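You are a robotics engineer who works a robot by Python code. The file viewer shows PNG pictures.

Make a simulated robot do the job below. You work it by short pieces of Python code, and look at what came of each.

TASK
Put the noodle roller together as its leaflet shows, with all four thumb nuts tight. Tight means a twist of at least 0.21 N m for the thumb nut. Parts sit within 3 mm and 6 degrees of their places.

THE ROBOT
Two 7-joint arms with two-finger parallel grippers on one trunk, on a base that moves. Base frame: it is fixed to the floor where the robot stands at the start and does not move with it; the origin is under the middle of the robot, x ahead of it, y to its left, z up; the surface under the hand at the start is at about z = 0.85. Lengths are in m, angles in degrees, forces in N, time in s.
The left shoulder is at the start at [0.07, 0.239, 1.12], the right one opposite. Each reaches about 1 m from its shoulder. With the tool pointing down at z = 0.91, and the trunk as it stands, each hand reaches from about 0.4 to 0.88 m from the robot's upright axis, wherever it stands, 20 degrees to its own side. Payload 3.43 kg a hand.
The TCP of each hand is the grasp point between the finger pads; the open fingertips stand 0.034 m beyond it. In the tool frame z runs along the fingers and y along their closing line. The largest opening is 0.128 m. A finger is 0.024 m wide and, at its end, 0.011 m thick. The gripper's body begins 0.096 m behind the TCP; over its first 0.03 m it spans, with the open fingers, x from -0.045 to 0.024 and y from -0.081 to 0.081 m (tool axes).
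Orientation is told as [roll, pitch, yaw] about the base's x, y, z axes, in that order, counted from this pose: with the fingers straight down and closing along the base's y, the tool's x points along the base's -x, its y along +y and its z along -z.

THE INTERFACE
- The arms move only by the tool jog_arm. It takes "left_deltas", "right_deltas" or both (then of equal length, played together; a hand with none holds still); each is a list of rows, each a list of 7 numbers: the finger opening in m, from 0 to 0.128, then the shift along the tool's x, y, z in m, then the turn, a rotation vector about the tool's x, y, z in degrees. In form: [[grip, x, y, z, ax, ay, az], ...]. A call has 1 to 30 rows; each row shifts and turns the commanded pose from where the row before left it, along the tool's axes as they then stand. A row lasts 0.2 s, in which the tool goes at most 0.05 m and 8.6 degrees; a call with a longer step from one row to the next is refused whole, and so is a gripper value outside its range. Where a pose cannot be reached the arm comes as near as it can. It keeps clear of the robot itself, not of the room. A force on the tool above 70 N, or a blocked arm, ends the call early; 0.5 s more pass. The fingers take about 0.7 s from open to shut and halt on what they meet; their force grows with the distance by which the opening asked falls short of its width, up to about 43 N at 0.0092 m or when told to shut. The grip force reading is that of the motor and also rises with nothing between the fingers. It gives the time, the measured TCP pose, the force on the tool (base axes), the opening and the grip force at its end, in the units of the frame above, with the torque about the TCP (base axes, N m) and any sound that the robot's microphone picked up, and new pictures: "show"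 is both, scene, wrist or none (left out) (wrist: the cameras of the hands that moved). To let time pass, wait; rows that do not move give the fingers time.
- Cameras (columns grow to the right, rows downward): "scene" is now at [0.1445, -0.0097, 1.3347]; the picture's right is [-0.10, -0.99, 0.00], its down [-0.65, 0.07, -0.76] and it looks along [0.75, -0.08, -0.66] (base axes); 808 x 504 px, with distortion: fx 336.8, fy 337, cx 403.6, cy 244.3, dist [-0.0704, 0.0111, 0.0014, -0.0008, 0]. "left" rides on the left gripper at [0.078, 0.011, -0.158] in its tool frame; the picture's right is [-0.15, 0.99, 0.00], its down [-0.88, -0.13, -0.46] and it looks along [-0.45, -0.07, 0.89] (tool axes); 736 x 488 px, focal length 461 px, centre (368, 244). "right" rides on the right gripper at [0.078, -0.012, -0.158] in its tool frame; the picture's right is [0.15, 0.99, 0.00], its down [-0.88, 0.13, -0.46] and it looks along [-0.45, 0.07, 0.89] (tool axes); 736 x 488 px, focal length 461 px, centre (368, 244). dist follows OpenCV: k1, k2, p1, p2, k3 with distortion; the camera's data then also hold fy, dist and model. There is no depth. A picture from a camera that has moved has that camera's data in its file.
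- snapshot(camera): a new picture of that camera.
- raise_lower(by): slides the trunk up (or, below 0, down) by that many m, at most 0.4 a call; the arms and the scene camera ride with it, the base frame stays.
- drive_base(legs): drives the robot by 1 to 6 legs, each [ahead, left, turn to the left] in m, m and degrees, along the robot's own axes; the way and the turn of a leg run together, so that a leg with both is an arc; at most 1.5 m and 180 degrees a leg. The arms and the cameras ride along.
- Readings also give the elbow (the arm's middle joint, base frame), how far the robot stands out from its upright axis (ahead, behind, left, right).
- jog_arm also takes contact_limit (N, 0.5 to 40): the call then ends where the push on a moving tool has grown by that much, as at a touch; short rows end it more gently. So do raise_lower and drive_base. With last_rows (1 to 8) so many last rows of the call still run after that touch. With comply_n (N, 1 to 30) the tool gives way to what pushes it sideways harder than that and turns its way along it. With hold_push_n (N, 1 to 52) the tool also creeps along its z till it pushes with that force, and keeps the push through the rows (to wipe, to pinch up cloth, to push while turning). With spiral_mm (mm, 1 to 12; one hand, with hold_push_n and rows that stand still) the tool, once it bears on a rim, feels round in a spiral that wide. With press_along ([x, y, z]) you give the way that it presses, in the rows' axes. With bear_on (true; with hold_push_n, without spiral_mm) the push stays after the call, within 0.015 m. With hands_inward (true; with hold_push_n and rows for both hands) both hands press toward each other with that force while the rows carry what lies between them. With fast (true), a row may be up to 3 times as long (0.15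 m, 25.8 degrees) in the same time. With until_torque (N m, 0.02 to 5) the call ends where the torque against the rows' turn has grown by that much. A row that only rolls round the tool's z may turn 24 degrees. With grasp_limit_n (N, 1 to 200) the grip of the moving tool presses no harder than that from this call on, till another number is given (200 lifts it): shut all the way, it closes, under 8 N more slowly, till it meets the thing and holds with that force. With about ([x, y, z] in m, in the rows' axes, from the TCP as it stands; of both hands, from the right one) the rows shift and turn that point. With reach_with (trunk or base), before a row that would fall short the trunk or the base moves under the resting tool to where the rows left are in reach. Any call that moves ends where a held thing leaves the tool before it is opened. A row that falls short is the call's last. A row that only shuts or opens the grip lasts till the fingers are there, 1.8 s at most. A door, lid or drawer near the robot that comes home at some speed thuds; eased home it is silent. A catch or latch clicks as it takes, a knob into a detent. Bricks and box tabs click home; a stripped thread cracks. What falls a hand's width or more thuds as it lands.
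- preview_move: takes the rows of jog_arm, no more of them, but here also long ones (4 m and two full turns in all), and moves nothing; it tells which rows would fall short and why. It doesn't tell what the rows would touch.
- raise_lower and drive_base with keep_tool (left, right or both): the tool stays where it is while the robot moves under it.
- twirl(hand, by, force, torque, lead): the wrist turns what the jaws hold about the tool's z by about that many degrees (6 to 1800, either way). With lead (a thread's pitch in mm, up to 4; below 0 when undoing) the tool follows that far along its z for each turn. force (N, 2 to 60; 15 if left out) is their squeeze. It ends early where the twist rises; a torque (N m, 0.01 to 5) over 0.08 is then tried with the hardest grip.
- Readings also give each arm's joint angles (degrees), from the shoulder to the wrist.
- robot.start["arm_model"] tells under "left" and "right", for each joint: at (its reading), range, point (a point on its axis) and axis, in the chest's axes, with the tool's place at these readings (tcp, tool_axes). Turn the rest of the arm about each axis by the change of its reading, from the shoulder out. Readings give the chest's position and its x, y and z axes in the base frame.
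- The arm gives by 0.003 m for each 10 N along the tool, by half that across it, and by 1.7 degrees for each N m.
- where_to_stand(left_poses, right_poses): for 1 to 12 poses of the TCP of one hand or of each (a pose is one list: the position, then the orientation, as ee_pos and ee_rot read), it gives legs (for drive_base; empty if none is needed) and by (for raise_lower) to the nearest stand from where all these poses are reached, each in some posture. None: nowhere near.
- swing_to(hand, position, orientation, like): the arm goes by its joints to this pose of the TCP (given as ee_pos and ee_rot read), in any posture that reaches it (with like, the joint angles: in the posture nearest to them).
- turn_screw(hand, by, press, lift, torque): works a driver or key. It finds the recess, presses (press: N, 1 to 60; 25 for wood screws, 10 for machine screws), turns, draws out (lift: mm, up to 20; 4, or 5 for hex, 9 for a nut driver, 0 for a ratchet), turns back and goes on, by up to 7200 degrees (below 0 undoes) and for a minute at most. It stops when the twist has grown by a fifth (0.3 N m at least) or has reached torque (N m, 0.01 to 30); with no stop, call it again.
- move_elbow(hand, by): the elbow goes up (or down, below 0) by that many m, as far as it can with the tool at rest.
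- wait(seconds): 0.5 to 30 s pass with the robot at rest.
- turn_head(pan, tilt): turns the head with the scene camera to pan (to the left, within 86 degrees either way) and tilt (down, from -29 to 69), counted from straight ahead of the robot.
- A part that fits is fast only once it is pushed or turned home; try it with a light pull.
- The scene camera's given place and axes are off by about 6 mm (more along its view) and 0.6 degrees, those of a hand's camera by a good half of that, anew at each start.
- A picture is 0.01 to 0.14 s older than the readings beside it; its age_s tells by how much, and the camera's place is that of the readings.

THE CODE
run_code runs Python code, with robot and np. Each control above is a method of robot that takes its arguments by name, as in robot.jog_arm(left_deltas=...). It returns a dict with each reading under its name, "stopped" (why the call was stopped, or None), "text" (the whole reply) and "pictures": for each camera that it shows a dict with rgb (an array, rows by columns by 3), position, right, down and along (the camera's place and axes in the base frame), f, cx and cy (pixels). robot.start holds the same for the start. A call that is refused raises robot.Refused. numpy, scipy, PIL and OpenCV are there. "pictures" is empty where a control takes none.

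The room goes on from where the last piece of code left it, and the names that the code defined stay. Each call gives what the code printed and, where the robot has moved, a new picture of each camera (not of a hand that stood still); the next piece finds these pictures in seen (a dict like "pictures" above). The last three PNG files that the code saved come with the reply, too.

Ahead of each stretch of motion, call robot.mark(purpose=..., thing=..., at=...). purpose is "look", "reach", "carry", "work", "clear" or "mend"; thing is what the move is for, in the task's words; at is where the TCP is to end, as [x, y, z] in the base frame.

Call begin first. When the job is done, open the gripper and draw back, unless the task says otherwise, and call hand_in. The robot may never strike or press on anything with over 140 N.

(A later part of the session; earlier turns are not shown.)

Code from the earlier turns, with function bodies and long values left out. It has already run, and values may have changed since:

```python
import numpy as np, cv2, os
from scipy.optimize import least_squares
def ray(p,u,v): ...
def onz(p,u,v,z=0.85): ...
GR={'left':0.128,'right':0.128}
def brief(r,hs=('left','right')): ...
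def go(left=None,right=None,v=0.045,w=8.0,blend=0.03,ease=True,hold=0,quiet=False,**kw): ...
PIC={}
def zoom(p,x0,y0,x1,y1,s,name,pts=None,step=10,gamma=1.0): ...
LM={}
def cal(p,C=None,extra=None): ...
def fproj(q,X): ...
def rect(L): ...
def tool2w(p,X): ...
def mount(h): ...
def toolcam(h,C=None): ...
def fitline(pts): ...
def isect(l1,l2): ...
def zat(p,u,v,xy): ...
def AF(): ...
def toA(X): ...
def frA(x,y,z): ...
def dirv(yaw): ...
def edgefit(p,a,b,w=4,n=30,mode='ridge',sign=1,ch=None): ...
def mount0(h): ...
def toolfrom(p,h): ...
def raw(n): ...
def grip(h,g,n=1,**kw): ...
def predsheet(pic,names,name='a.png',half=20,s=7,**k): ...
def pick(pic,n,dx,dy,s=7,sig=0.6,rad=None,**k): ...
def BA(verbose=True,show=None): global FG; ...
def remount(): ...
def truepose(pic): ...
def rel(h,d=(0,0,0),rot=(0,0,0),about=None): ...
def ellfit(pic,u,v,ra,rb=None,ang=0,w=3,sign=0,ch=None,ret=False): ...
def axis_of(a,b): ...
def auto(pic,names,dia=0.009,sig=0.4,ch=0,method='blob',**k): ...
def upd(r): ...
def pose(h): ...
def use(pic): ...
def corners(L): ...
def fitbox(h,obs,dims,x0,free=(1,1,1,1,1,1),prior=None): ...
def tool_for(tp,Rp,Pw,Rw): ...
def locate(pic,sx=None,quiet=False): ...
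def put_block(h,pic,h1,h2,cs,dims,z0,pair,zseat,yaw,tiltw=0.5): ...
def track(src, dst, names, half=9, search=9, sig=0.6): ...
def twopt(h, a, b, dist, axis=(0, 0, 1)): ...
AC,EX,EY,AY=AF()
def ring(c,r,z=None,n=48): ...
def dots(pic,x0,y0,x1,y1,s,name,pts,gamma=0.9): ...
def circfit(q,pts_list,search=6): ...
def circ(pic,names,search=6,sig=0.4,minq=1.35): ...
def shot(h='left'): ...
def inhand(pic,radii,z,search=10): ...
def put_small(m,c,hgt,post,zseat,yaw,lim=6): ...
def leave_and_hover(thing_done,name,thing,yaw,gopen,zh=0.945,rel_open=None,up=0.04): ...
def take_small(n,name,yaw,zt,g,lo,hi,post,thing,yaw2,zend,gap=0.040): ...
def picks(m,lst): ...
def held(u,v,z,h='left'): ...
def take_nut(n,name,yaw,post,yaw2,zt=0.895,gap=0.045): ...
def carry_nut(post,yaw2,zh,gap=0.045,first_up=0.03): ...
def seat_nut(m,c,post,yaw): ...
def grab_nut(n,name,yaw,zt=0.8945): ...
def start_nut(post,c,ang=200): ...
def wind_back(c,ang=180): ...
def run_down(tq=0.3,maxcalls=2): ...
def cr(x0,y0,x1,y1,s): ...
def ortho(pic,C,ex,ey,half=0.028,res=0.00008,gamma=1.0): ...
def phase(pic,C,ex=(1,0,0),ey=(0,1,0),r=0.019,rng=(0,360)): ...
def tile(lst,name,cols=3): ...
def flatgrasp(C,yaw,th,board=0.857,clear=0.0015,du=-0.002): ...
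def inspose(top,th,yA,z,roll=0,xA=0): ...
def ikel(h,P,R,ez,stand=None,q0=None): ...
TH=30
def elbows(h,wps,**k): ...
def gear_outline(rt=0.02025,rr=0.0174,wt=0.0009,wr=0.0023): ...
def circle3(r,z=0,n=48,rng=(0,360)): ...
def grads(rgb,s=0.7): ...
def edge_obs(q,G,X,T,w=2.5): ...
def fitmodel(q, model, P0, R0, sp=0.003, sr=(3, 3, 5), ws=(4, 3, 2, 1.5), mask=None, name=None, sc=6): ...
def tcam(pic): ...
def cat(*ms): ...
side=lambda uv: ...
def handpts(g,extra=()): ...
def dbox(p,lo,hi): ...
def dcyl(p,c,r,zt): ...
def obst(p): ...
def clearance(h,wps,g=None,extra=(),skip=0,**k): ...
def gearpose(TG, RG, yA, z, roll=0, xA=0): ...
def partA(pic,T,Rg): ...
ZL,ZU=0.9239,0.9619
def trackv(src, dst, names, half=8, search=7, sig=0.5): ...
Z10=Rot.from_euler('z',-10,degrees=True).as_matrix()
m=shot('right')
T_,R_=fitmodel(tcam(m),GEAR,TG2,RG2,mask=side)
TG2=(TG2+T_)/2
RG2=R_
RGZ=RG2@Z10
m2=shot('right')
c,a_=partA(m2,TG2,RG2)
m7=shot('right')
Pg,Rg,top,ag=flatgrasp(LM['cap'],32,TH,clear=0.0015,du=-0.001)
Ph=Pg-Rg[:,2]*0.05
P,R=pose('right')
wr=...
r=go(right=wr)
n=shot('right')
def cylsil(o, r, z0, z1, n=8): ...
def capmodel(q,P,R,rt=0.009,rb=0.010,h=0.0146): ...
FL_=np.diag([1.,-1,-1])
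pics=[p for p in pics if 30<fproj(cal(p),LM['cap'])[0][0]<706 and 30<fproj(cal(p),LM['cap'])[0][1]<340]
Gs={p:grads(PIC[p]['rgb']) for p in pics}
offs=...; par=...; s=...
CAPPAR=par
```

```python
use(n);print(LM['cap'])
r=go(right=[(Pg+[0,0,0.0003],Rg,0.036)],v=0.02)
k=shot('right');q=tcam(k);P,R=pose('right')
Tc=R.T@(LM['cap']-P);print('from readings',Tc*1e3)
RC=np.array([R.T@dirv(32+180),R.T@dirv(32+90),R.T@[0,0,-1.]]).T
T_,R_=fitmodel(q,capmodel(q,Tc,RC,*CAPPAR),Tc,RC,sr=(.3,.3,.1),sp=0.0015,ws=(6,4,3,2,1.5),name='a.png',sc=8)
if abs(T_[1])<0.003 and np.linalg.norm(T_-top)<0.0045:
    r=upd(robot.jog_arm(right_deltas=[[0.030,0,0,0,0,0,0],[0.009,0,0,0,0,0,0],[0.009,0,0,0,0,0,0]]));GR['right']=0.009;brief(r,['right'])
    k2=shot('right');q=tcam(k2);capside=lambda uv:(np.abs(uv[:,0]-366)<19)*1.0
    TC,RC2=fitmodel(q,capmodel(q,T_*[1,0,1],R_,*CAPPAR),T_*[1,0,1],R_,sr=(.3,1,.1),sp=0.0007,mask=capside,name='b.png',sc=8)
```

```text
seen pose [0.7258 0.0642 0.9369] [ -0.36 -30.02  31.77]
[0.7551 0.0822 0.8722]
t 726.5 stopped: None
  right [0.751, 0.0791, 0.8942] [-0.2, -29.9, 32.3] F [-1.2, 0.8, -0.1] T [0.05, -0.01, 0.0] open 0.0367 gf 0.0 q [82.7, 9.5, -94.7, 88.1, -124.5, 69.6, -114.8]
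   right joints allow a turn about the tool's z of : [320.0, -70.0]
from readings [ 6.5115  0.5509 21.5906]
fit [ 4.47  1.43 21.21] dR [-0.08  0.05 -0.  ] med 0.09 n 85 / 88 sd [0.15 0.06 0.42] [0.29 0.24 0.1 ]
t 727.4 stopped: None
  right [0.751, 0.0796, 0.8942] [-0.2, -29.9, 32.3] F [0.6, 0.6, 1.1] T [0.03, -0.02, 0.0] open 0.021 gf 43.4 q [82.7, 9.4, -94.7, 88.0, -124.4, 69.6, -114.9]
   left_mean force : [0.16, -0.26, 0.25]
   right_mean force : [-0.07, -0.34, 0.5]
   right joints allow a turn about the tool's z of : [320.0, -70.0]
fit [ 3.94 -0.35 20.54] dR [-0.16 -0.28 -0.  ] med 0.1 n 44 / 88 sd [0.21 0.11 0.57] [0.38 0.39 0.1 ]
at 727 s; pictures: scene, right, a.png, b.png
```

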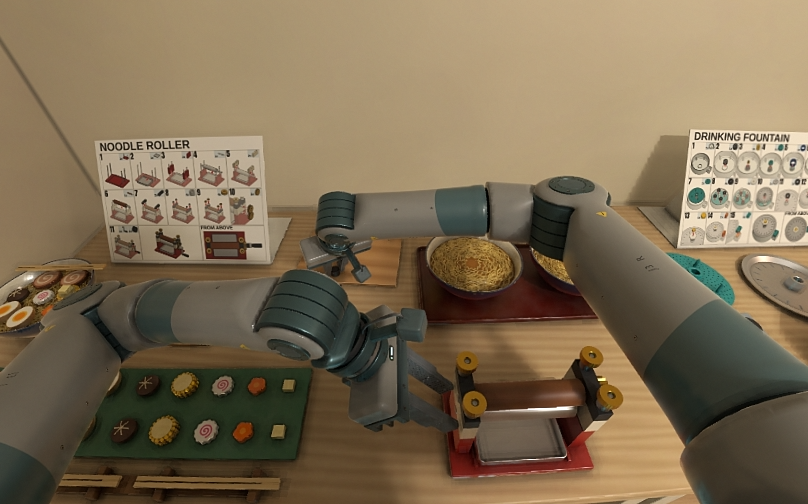

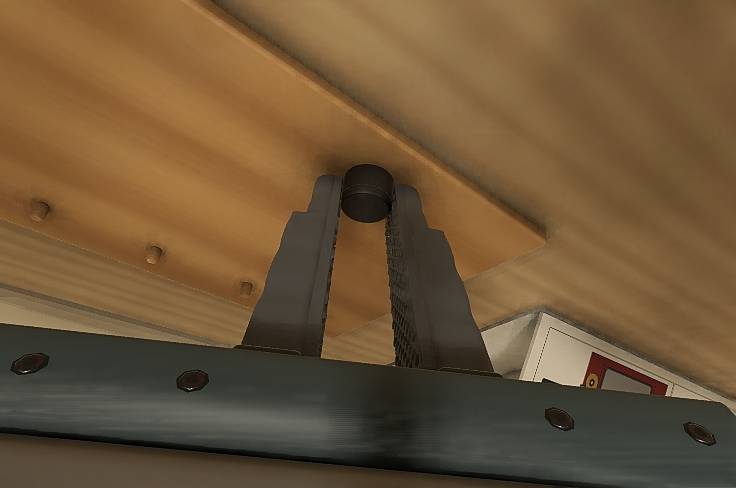

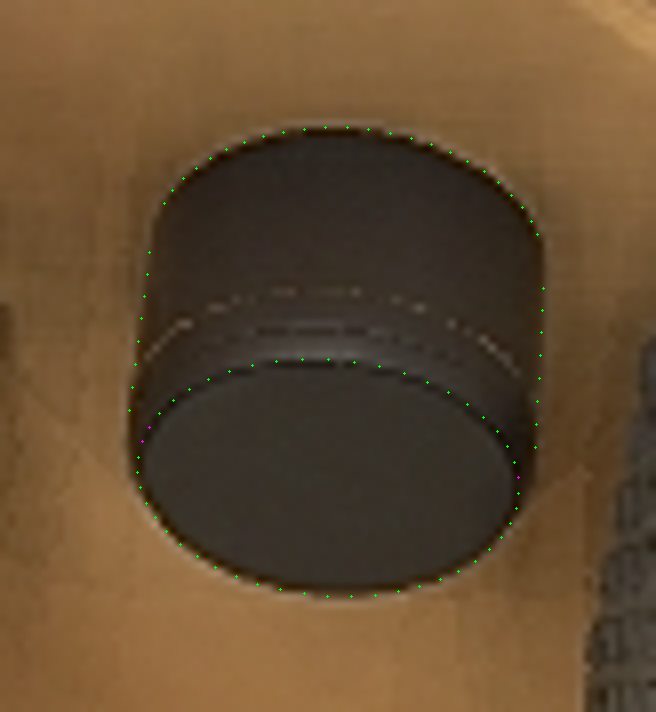

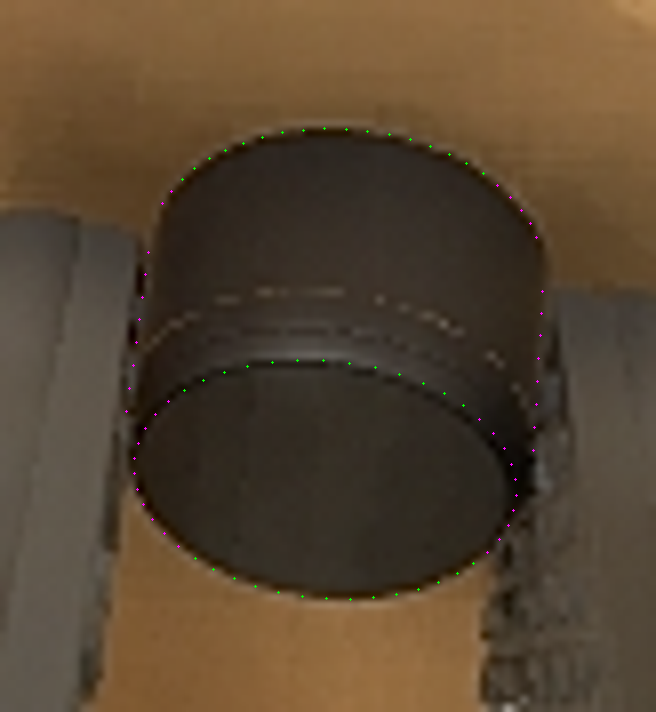

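```python
TC=np.array([3.9,-0.35,20.8])*1e-3;RC=R_
P,R=pose('right');Pp,Rp=gearpose(TC,RC,-0.157,ZU)
wr=[(P+[0,0,0.06],R),(np.array([0.69,-0.11,1.05]),[0,-5,0]),(np.array([0.60,-0.42,1.05]),[0,30,-60]),(Pp-EY*0.035+[0,0,0.008],Rp),(Pp,Rp)]
clearance('right',wr,skip=1,g=0.021,extra=[[*(TC+RC[:,2]*0.007),0.013]])
robot.mark(purpose='carry',thing='end cap',at=list(gearpose(TC,RC,-0.125,ZU)[0]))
r=go(right=wr);print(r['right_elbow'])
m=shot('right');print(m)
print(trackv('r82',m,['cNb','cFb','cFt','kNR','kFR']));locate(m)
q=tcam(m);T_,R_=fitmodel(q,capmodel(q,TC,RC,*CAPPAR),TC,RC,sr=(.3,1,.1),sp=0.0007,mask=capside,name='b.png',sc=8);partA(m,T_,R_)
zoom(m,230,40,490,290,5,'a.png',gamma=0.8,pts=fproj(cal(m),np.array([LM[n] for n in['cNb','cFb','cFt','cNt','kNR','kFR','tU','tL']])))
```

```text
right rows 22 ik err 0 end q [ 77. 104. -99. 124. -33.  58. -97.] elbow [ 0.21 -0.8   1.21] max step [3. 7. 7. 3. 7. 7. 8.]
   {'table': (0.064, 1, 70), 'wall': (0.256, 1, 32), 'bowlL': (0.079, 5, 5), 'bowlR': (0.117, 14, 3), 'frame': (0.041, 21, 70), 'shafts': (0.005, 21, 70), 'other': (0.108, 20, 62), 'tub': (0.132, 20, 69)}
t 733.1 stopped: None
  right [0.4705, -0.4545, 0.9657] [0.6, 60.4, -82.7] F [0.1, 0.3, -0.3] T [0.01, 0.0, -0.01] open 0.0207 gf 43.3 q [69.3, 103.8, -94.4, 123.1, -31.1, 56.7, -100.1]
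   right joints allow a turn about the tool's z of : [360.0, -80.0]
[0.2158, -0.7972, 1.2232]
r89
{'cNb': ([3.8, -4.2], 0.96), 'cFb': ([4.0, -4.2], 0.96), 'cFt': ([4.0, -4.5], 0.98), 'kNR': ([4.2, -4.0], 0.94)}
r89 extra [-0.4  0.6 -0.1] [-0.38 -0.39 -0.02] {'cNb': 0.2, 'cFb': 0.1, 'cFt': 0.1, 'kNR': 0.3}
fit [ 4.06 -0.37 20.68] dR [-0.04 -0.47 -0.  ] med 0.1 n 44 / 88 sd [0.18 0.11 0.48] [0.29 0.36 0.1 ]
outer face centre (A) [   2.2 -162.1  958. ] axis off (deg) x,z [-0.34 -0.44] roll 0.1
at 733 s; pictures: scene, right, b.png, a.png
```

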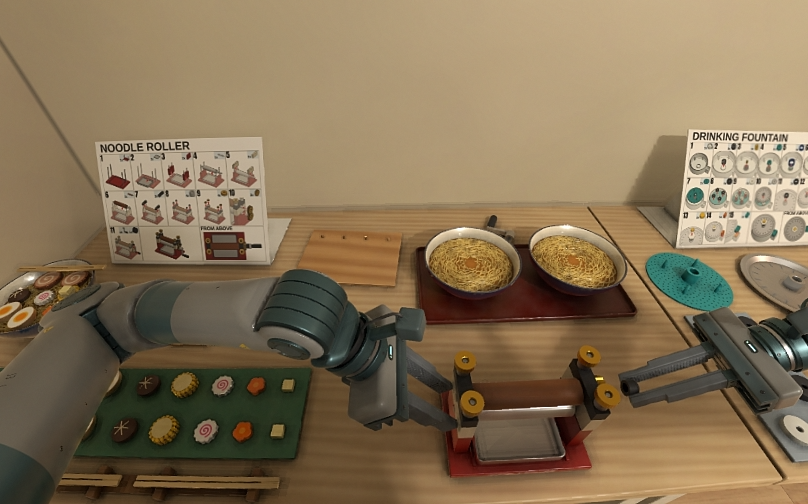

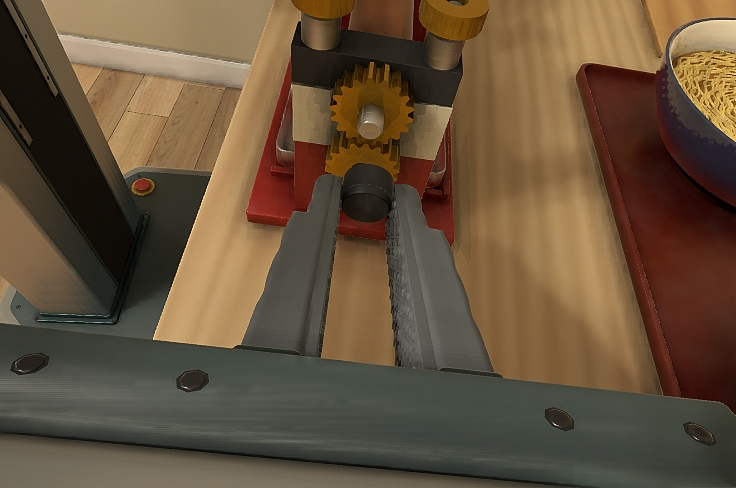

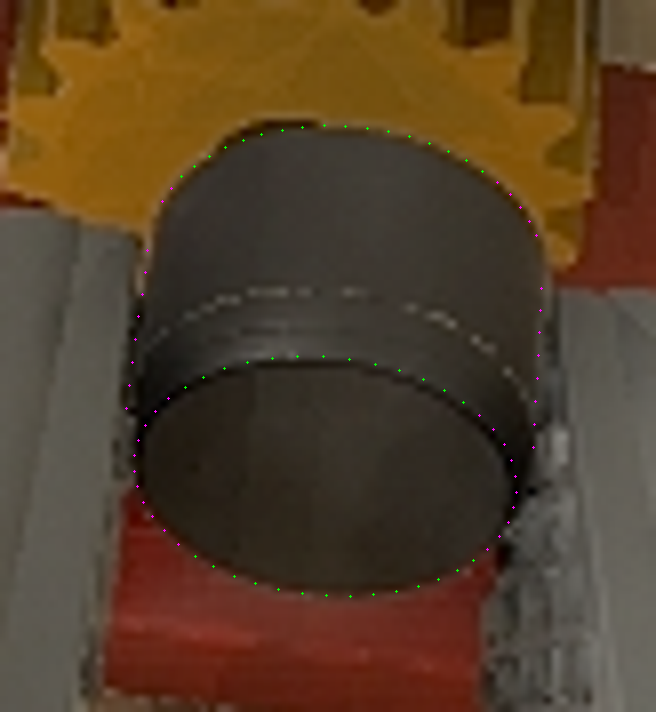

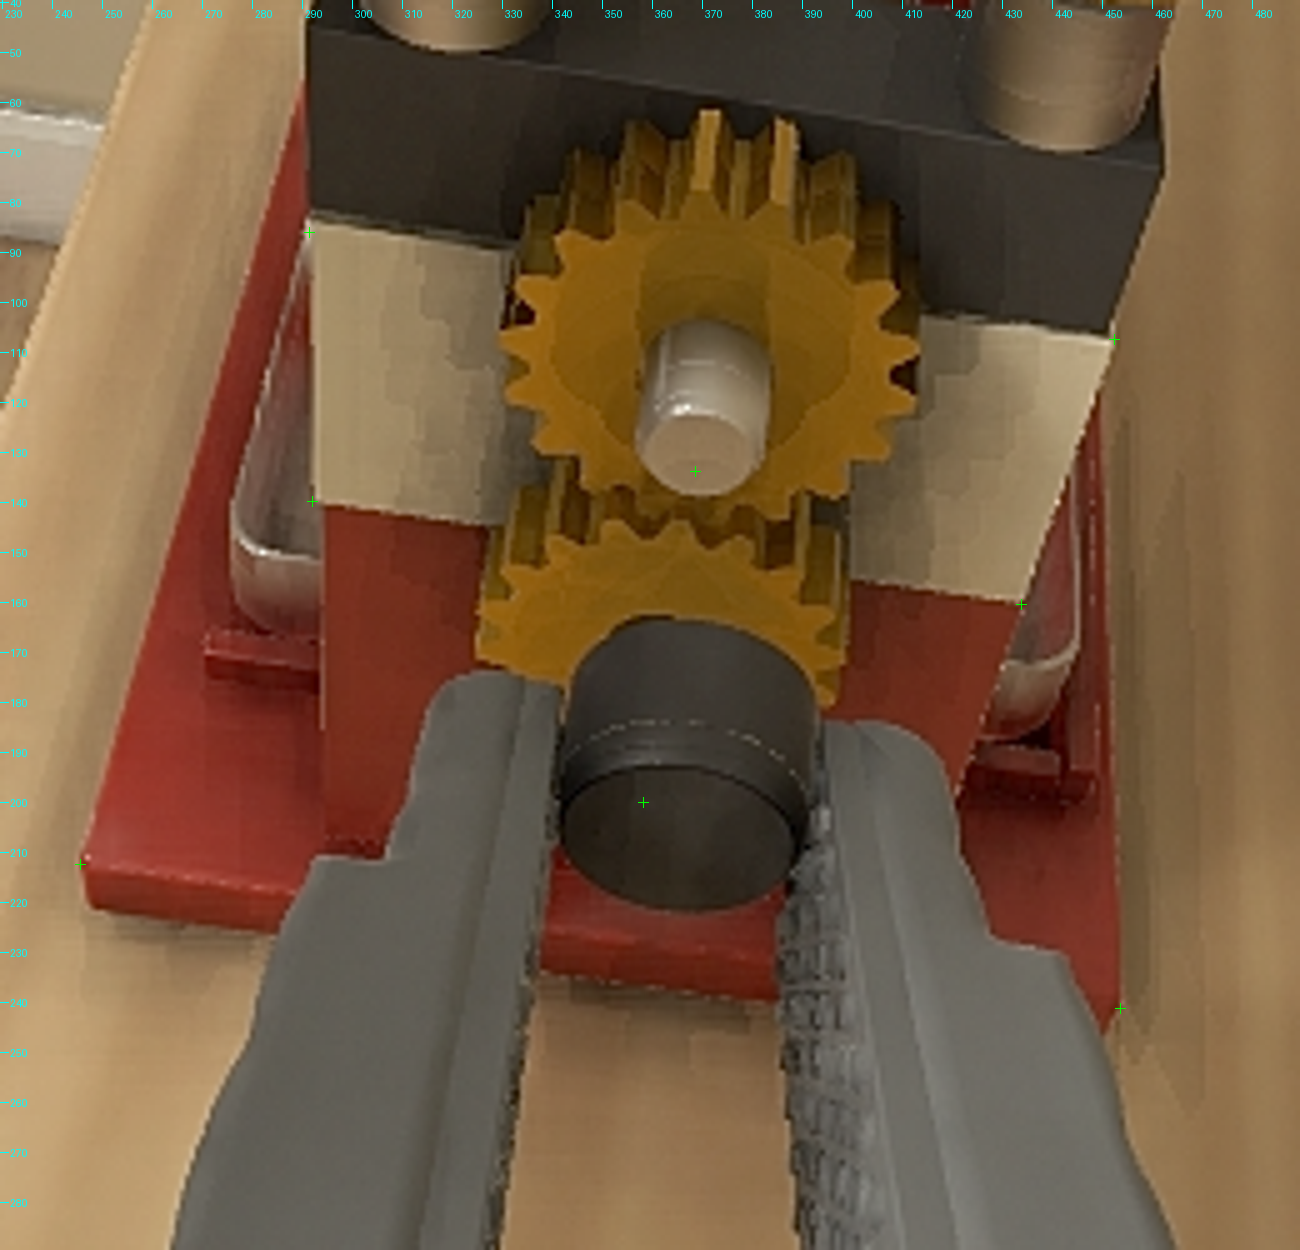

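```python
RC=R_;TC=(TC+T_)/2
print('tip seen',toA(ray_pt) if False else '')
o=cal(m);d_=ray(o,369.7,130.5);d_=d_[1] if isinstance(d_,tuple) else d_
tip=toA(onz(o,369.7,130.5,ZU));print('upper tip now',tip*1e3)
use(m)
r=go(right=[gearpose(TC,RC,-0.150,ZU,xA=0.0003),gearpose(TC,RC,-0.141,ZU,xA=0.0003)],v=0.008)
m2=shot('right');print(trackv(m,m2,['cNb','cFb','cFt','kNR']));locate(m2)
c,a_=partA(m2,TC,RC)
zoom(m2,230,60,490,290,5,'a.png',gamma=0.8,pts=fproj(cal(m2),np.array([LM[n] for n in['cNb','cFb','cFt','cNt','kNR','kFR']]+[frA(*tip)])))
```

```text
tip seen 
upper tip now [   0.371 -120.216  961.9  ]
seen pose [ 0.4717 -0.4555  0.9648] [  0.18  60.08 -82.96]
t 734.2 stopped: None
  right [0.4654, -0.4334, 0.9705] [0.4, 60.9, -83.3] F [-0.1, -0.2, 0.2] T [0.03, 0.05, -0.01] open 0.0207 gf 42.8 q [68.8, 103.3, -93.9, 126.7, -31.7, 53.1, -97.7]
   right joints allow a turn about the tool's z of : [360.0, -80.0]
{'cNb': ([0.5, -3.2], 0.79), 'cFb': ([0.8, -3.0], 0.88), 'cFt': ([0.5, -3.2], 0.98), 'kNR': ([1.8, -2.8], 0.95)}
r90 extra [ 0.1  0.5 -0.4] [-0.25 -0.14  0.08] {'cFb': 0.1, 'cFt': 0.3, 'kNR': 0.5}
outer face centre (A) [  -0.9 -140.   963.2] axis off (deg) x,z [0.26 0.15] roll 0.1
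at 734 s; pictures: scene, right, a.png
```

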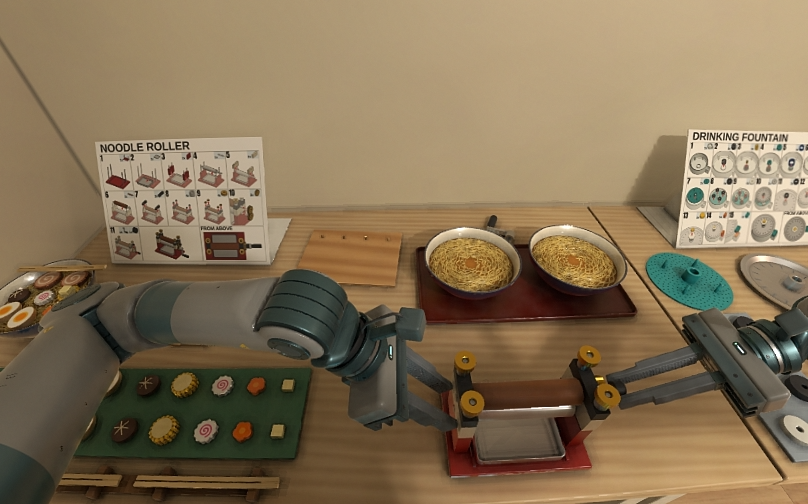

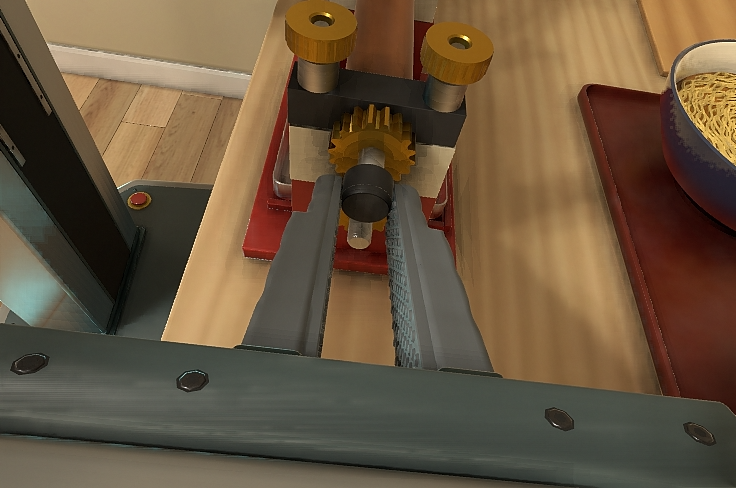

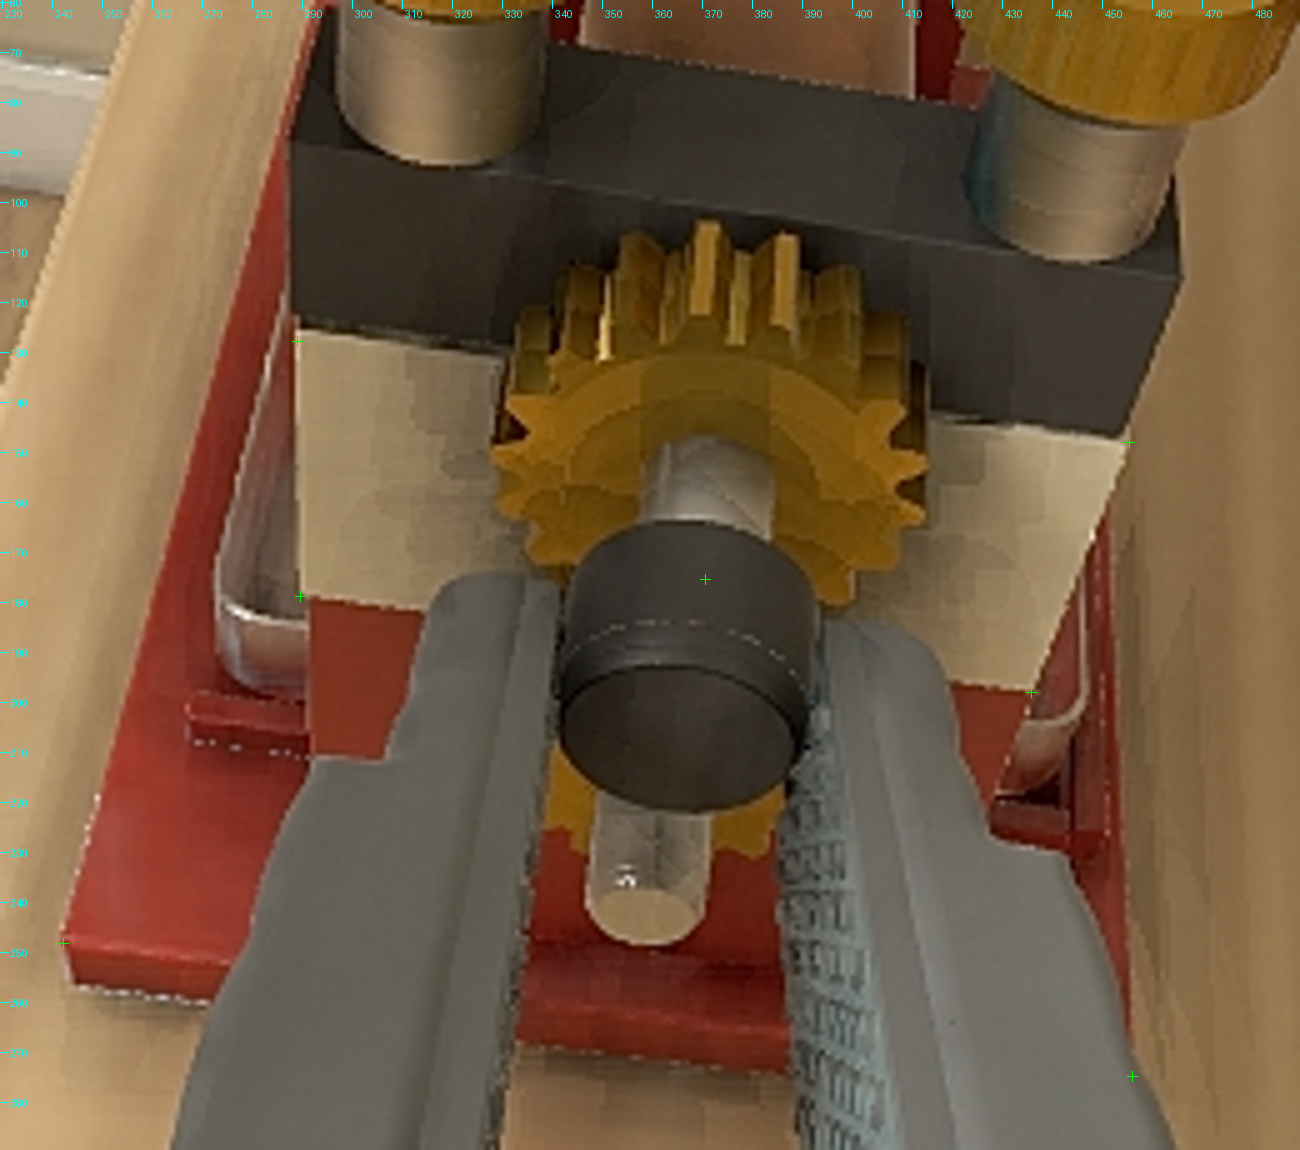

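```python
use(m2)
robot.mark(purpose='work',thing='end cap',at=list(gearpose(TC,RC,-0.125,ZU)[0]))
r=go(right=[gearpose(TC,RC,-0.137,ZU,xA=0.0003),gearpose(TC,RC,-0.120,ZU,xA=0.0003)],v=0.003,contact_limit=8,ease=False,blend=0.001)
m3=shot('right');print(trackv(m2,m3,['cNb','cFb','cFt','kNR'],search=9));locate(m3)
q=tcam(m3);T_,R_=fitmodel(q,capmodel(q,TC,RC,*CAPPAR),TC,RC,sr=(.3,1,.1),sp=0.0007,mask=capside);partA(m3,T_,R_)
zoom(m3,230,80,490,310,5,'a.png',gamma=0.8,pts=fproj(cal(m3),np.array([LM[n] for n in['cNb','cFb','cFt','cNt','kNR','kFR']]+[frA(*tip)])))
```

```text
seen pose [ 0.466  -0.4339  0.9699] [  0.25  60.67 -83.5 ]
t 736.3 stopped: stopped in row 7 (right hand): the force on the tool changed by as much as was asked; the commanded pose now lies on the row's line, as far along as the tool got
  right [0.4646, -0.4175, 0.9693] [0.7, 60.5, -82.7] F [-1.2, 0.7, 1.1] T [-0.05, 0.01, 0.09] open 0.0207 gf 43.0 q [68.2, 102.2, -93.2, 128.5, -33.1, 50.7, -95.9]
   right joints allow a turn about the tool's z of : [360.0, -80.0]
   heard : snap
   stopped in row 7 (right hand) : the force on the tool changed by as much as was asked; the commanded pose now lies on the row's line, as far along as the tool got
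{'cFb': ([3.0, -5.2], 0.78), 'cFt': ([3.0, -5.5], 0.98), 'kNR': ([4.0, -4.8], 0.98)}
r91 extra [-0.2  0.8 -0.3] [-0.44 -0.34  0.07] {'cFt': 0.3, 'kNR': 0.4}
fit [ 3.97 -0.26 20.78] dR [-0.02 -0.14  0.  ] med 0.07 n 44 / 88 sd [0.21 0.14 0.52] [0.29 0.39 0.1 ]
outer face centre (A) [   0.1 -124.6  962.1] axis off (deg) x,z [-0.09 -0.38] roll -0.1
at 736 s; pictures: scene, right, a.png
```

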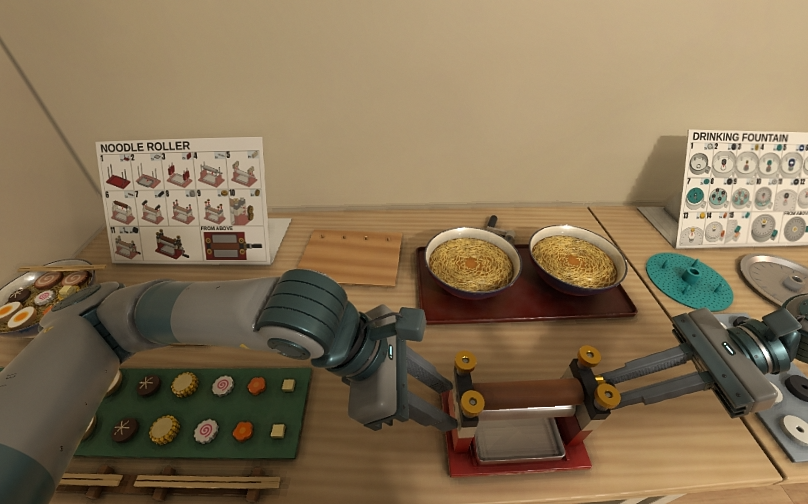

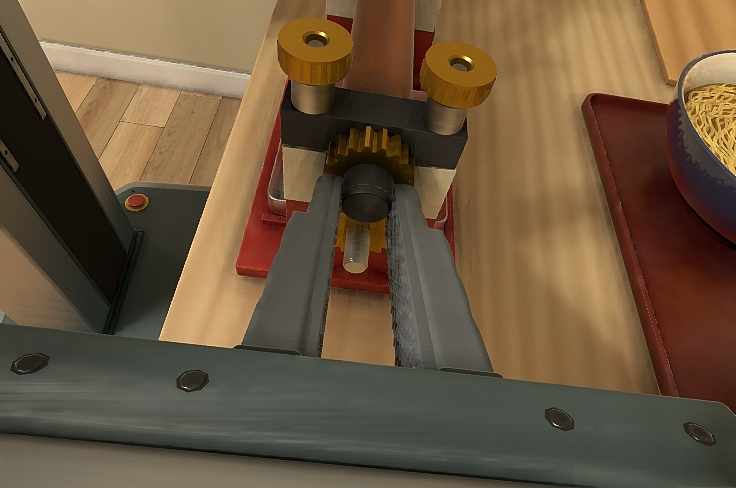

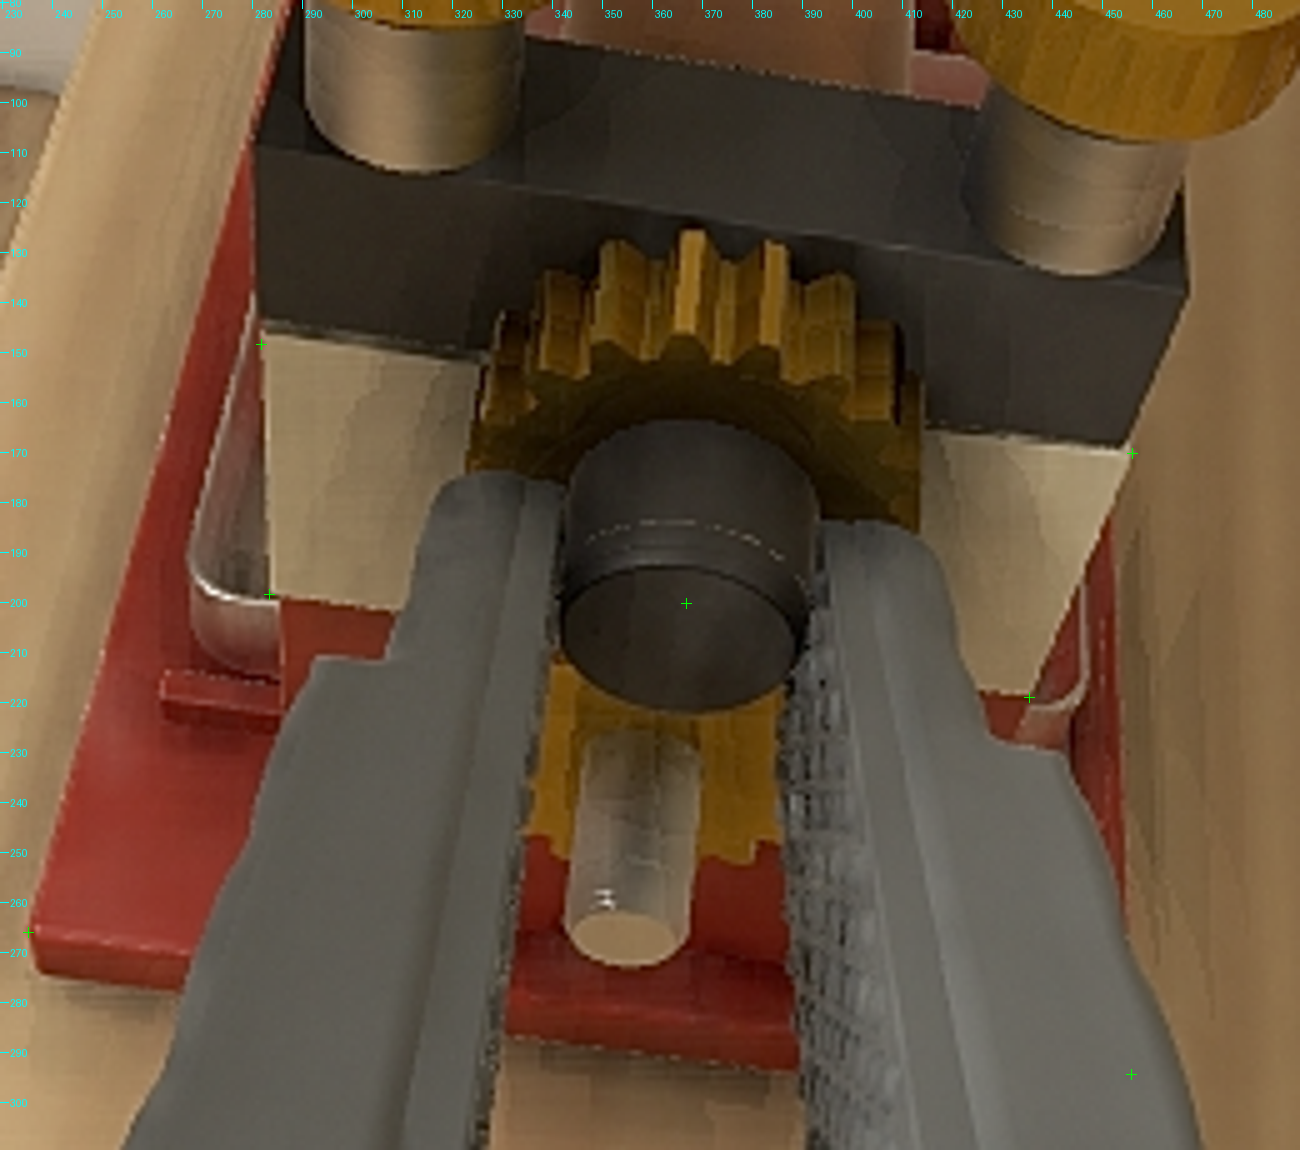

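```python
g=GR['right'];d=-RC[:,2]*0.0012
r=upd(robot.jog_arm(right_deltas=[[g,*d,0,0,0]]*6,contact_limit=6));brief(r)
m4=shot('right');print(trackv(m3,m4,['cNb','cFb','cFt','kNR'],search=9));locate(m4);partA(m4,TC,RC)
zoom(m4,230,80,490,310,5,'a.png',gamma=0.8)
```

```text
t 737.9 stopped: stopped in row 5 (right hand): the force on the tool changed by as much as was asked; the commanded pose now lies on the row's line, as far along as the tool got
  left [0.4351, -0.1485, 0.9629] [0.2, 36.0, 96.3] F [-0.5, 0.2, 0.1] T [-0.01, -0.02, -0.01] open 0.0428 gf 0.1 q [68.0, 22.9, -75.9, 139.2, -110.0, 73.8, 16.5]
  right [0.4651, -0.4204, 0.9685] [0.9, 60.5, -82.7] F [0.1, 0.1, 0.3] T [-0.02, -0.01, 0.0] open 0.0207 gf 43.3 q [68.1, 102.5, -93.2, 128.2, -32.7, 50.9, -96.4]
   right joints allow a turn about the tool's z of : [360.0, -80.0]
   heard : pop
   stopped in row 5 (right hand) : the force on the tool changed by as much as was asked; the commanded pose now lies on the row's line, as far along as the tool got
{'cFt': ([4.0, 0.5], 0.97), 'kNR': ([5.5, -1.0], 0.97)}
r92 extra [-0.3 -0.1 -0.9] [-0.05 -0.47 -0.12] {'cFt': 0.4, 'kNR': 0.7}
outer face centre (A) [   0.1 -128.2  962.3] axis off (deg) x,z [-0.13  0.14] roll 0.0
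at 738 s; pictures: scene, right, a.png
```

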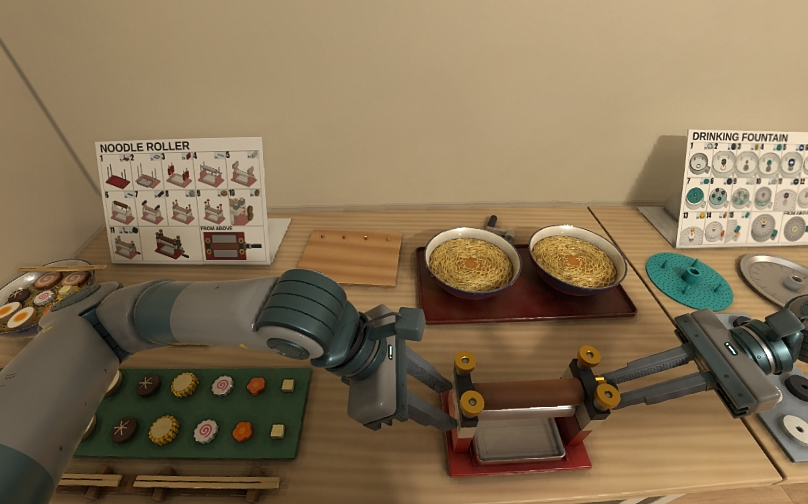

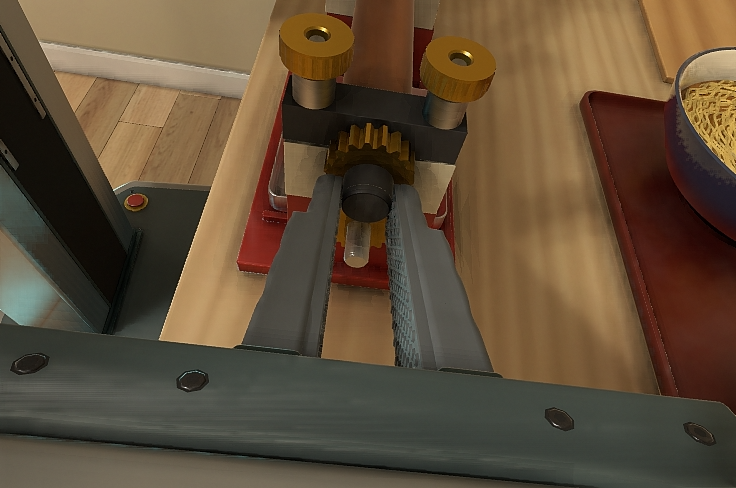

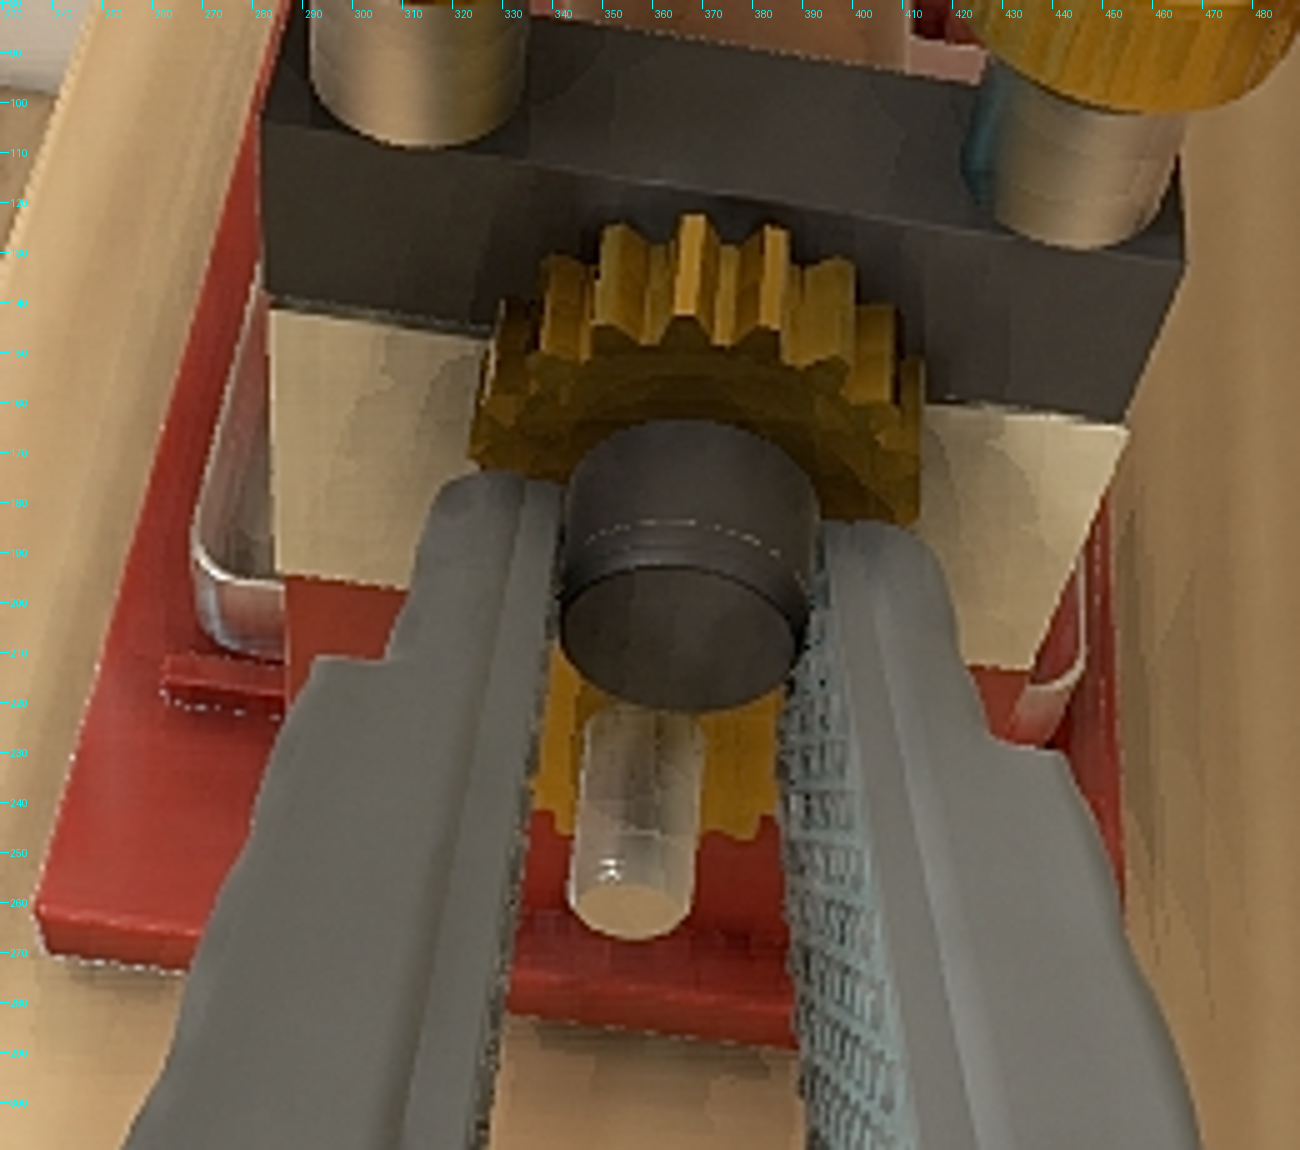

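```python
robot.mark(purpose='mend',thing='end cap',at=list(gearpose(TC,RC,-0.125,ZU)[0]))
d=-RC[:,2]*0.004
r=upd(robot.jog_arm(right_deltas=[[g,*d,0,0,0]]*3));brief(r,['right'])
m5=shot('right');print(trackv(m2,m5,['cNb','cFb','cFt','kNR'],search=9));locate(m5);c,a_=partA(m5,TC,RC)
zoom(m5,230,80,490,310,5,'a.png',gamma=0.8)
```

```text
t 739.4 stopped: None
  right [0.4676, -0.432, 0.9687] [0.9, 60.7, -82.9] F [-0.2, -0.3, 0.1] T [0.01, 0.0, -0.01] open 0.0207 gf 43.6 q [68.1, 103.1, -93.4, 126.6, -31.8, 52.8, -98.0]
   right joints allow a turn about the tool's z of : [360.0, -80.0]
{'cFb': ([1.5, -3.5], 0.95), 'cFt': ([1.5, -3.8], 0.98), 'kNR': ([3.2, -3.2], 0.97)}
r93 extra [-0.   0.6 -0.7] [-0.3  -0.24  0.09] {'cFb': 0.3, 'cFt': 0.2, 'kNR': 0.8}
outer face centre (A) [   0.3 -139.6  961.3] axis off (deg) x,z [0.16 0.03] roll -0.0
at 739 s; pictures: scene, right, a.png
```

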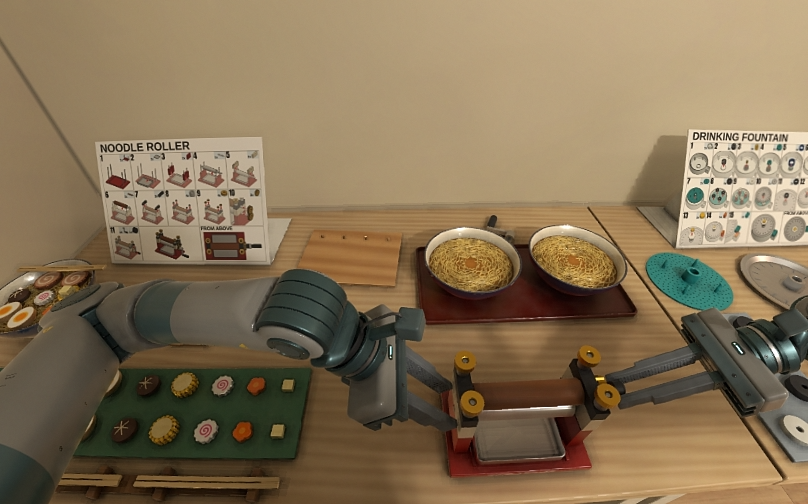

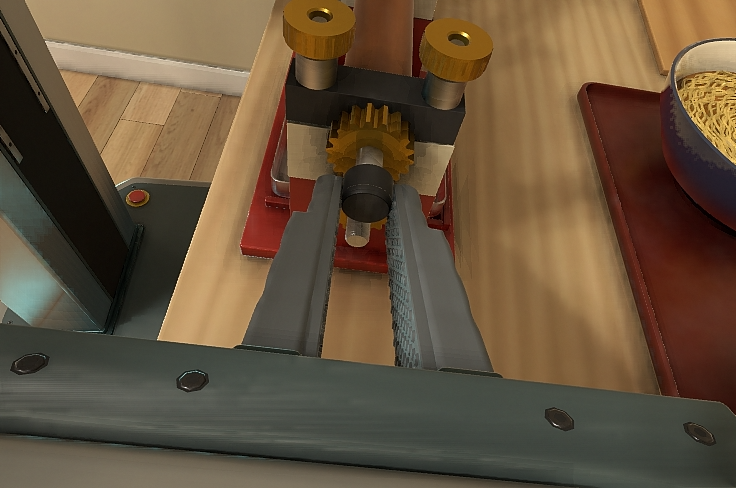

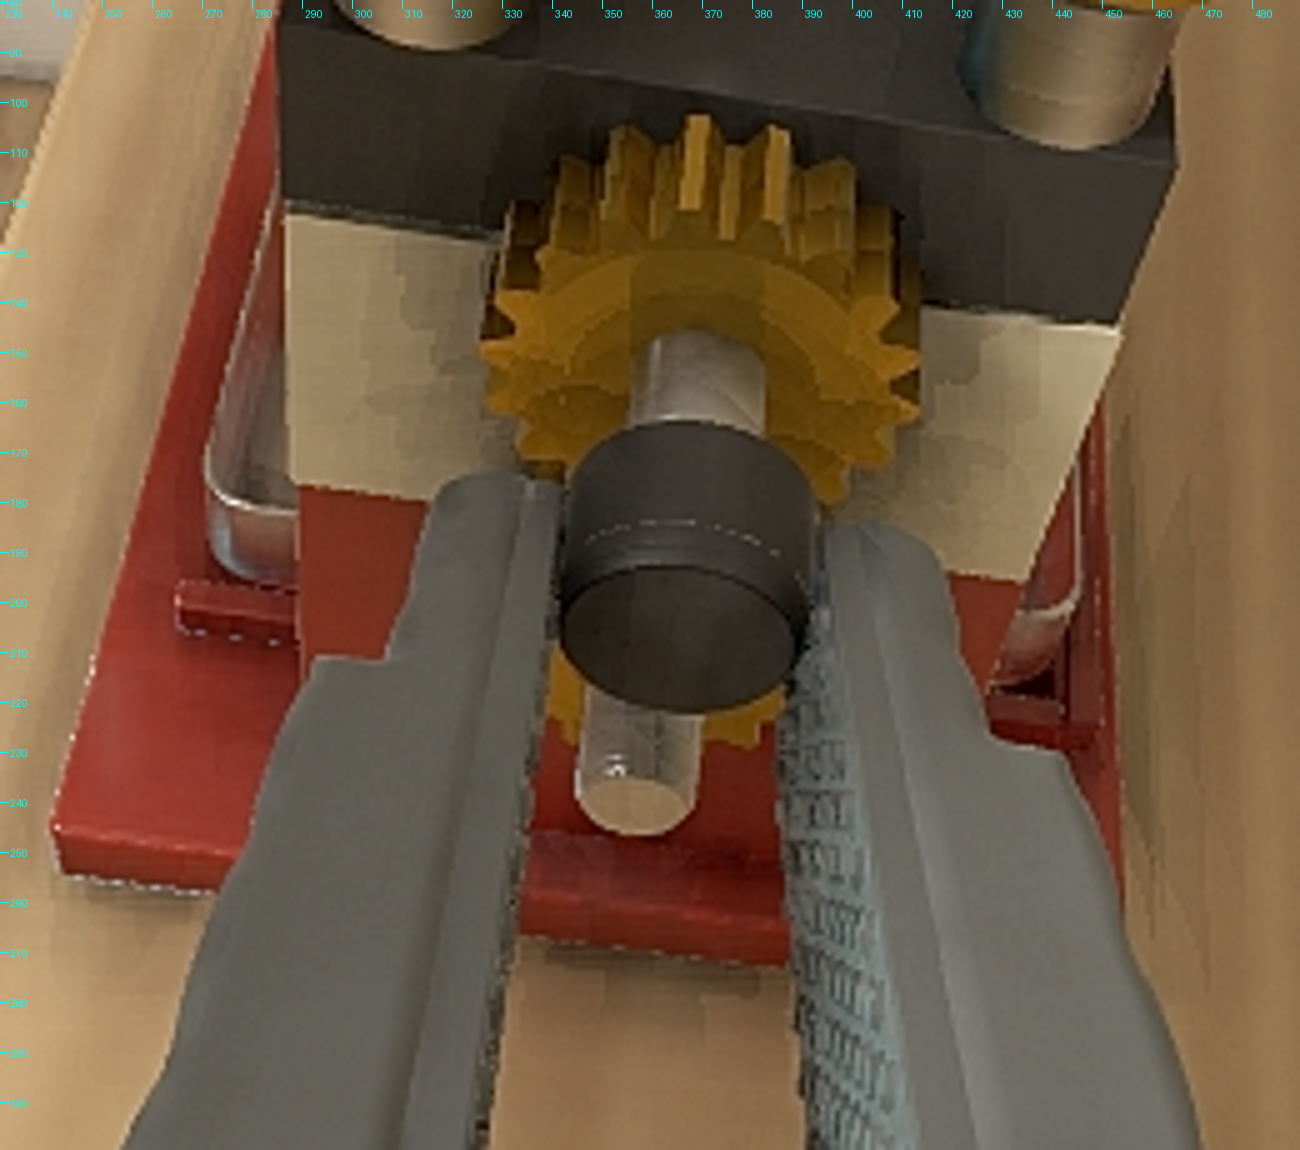

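```python
robot.mark(purpose='work',thing='end cap',at=list(gearpose(TC,RC,-0.125,ZU)[0]))
d=RC[:,2]*0.003;up=RC[:,0]*0.0002
r=upd(robot.jog_arm(right_deltas=[[g,*(d+up),0,0,0]]*2+[[g,*d,0,0,0]]*2+[[g,*(d/2),0,0,0]]*8,contact_limit=14));brief(r)
m6=shot('right');print(trackv(m3,m6,['cNb','cFb','cFt','kNR'],search=9));locate(m6);c,a_=partA(m6,TC,RC)
zoom(m6,230,80,490,310,5,'a.png',gamma=0.8)
```

```text
t 742.3 stopped: stopped in row 12 (right hand): the force on the tool changed by as much as was asked; the commanded pose now lies on the row's line, as far along as the tool got
  left [0.435, -0.1486, 0.963] [0.3, 36.0, 96.4] F [-0.7, -0.7, -0.2] T [0.02, -0.05, -0.02] open 0.0428 gf 0.0 q [68.0, 23.0, -75.8, 139.2, -109.9, 73.8, 16.5]
  right [0.4657, -0.4174, 0.9691] [0.8, 60.3, -82.6] F [-0.6, -3.7, -0.1] T [-0.06, 0.0, 0.1] open 0.0207 gf 42.9 q [67.4, 102.2, -92.3, 128.7, -33.4, 50.5, -95.4]
   right joints allow a turn about the tool's z of : [360.0, -80.0]
   heard : snap
   stopped in row 12 (right hand) : the force on the tool changed by as much as was asked; the commanded pose now lies on the row's line, as far along as the tool got
{'cFt': ([4.0, -3.0], 0.98), 'kNR': ([4.2, -3.0], 0.94)}
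r94 extra [-0.4  0.4 -0.2] [-0.25 -0.37 -0.03] {'cFt': 0.0, 'kNR': 0.3}
outer face centre (A) [   0.1 -124.9  962.6] axis off (deg) x,z [-0.27 -0.46] roll 0.0
at 742 s; pictures: scene, right, a.png
```

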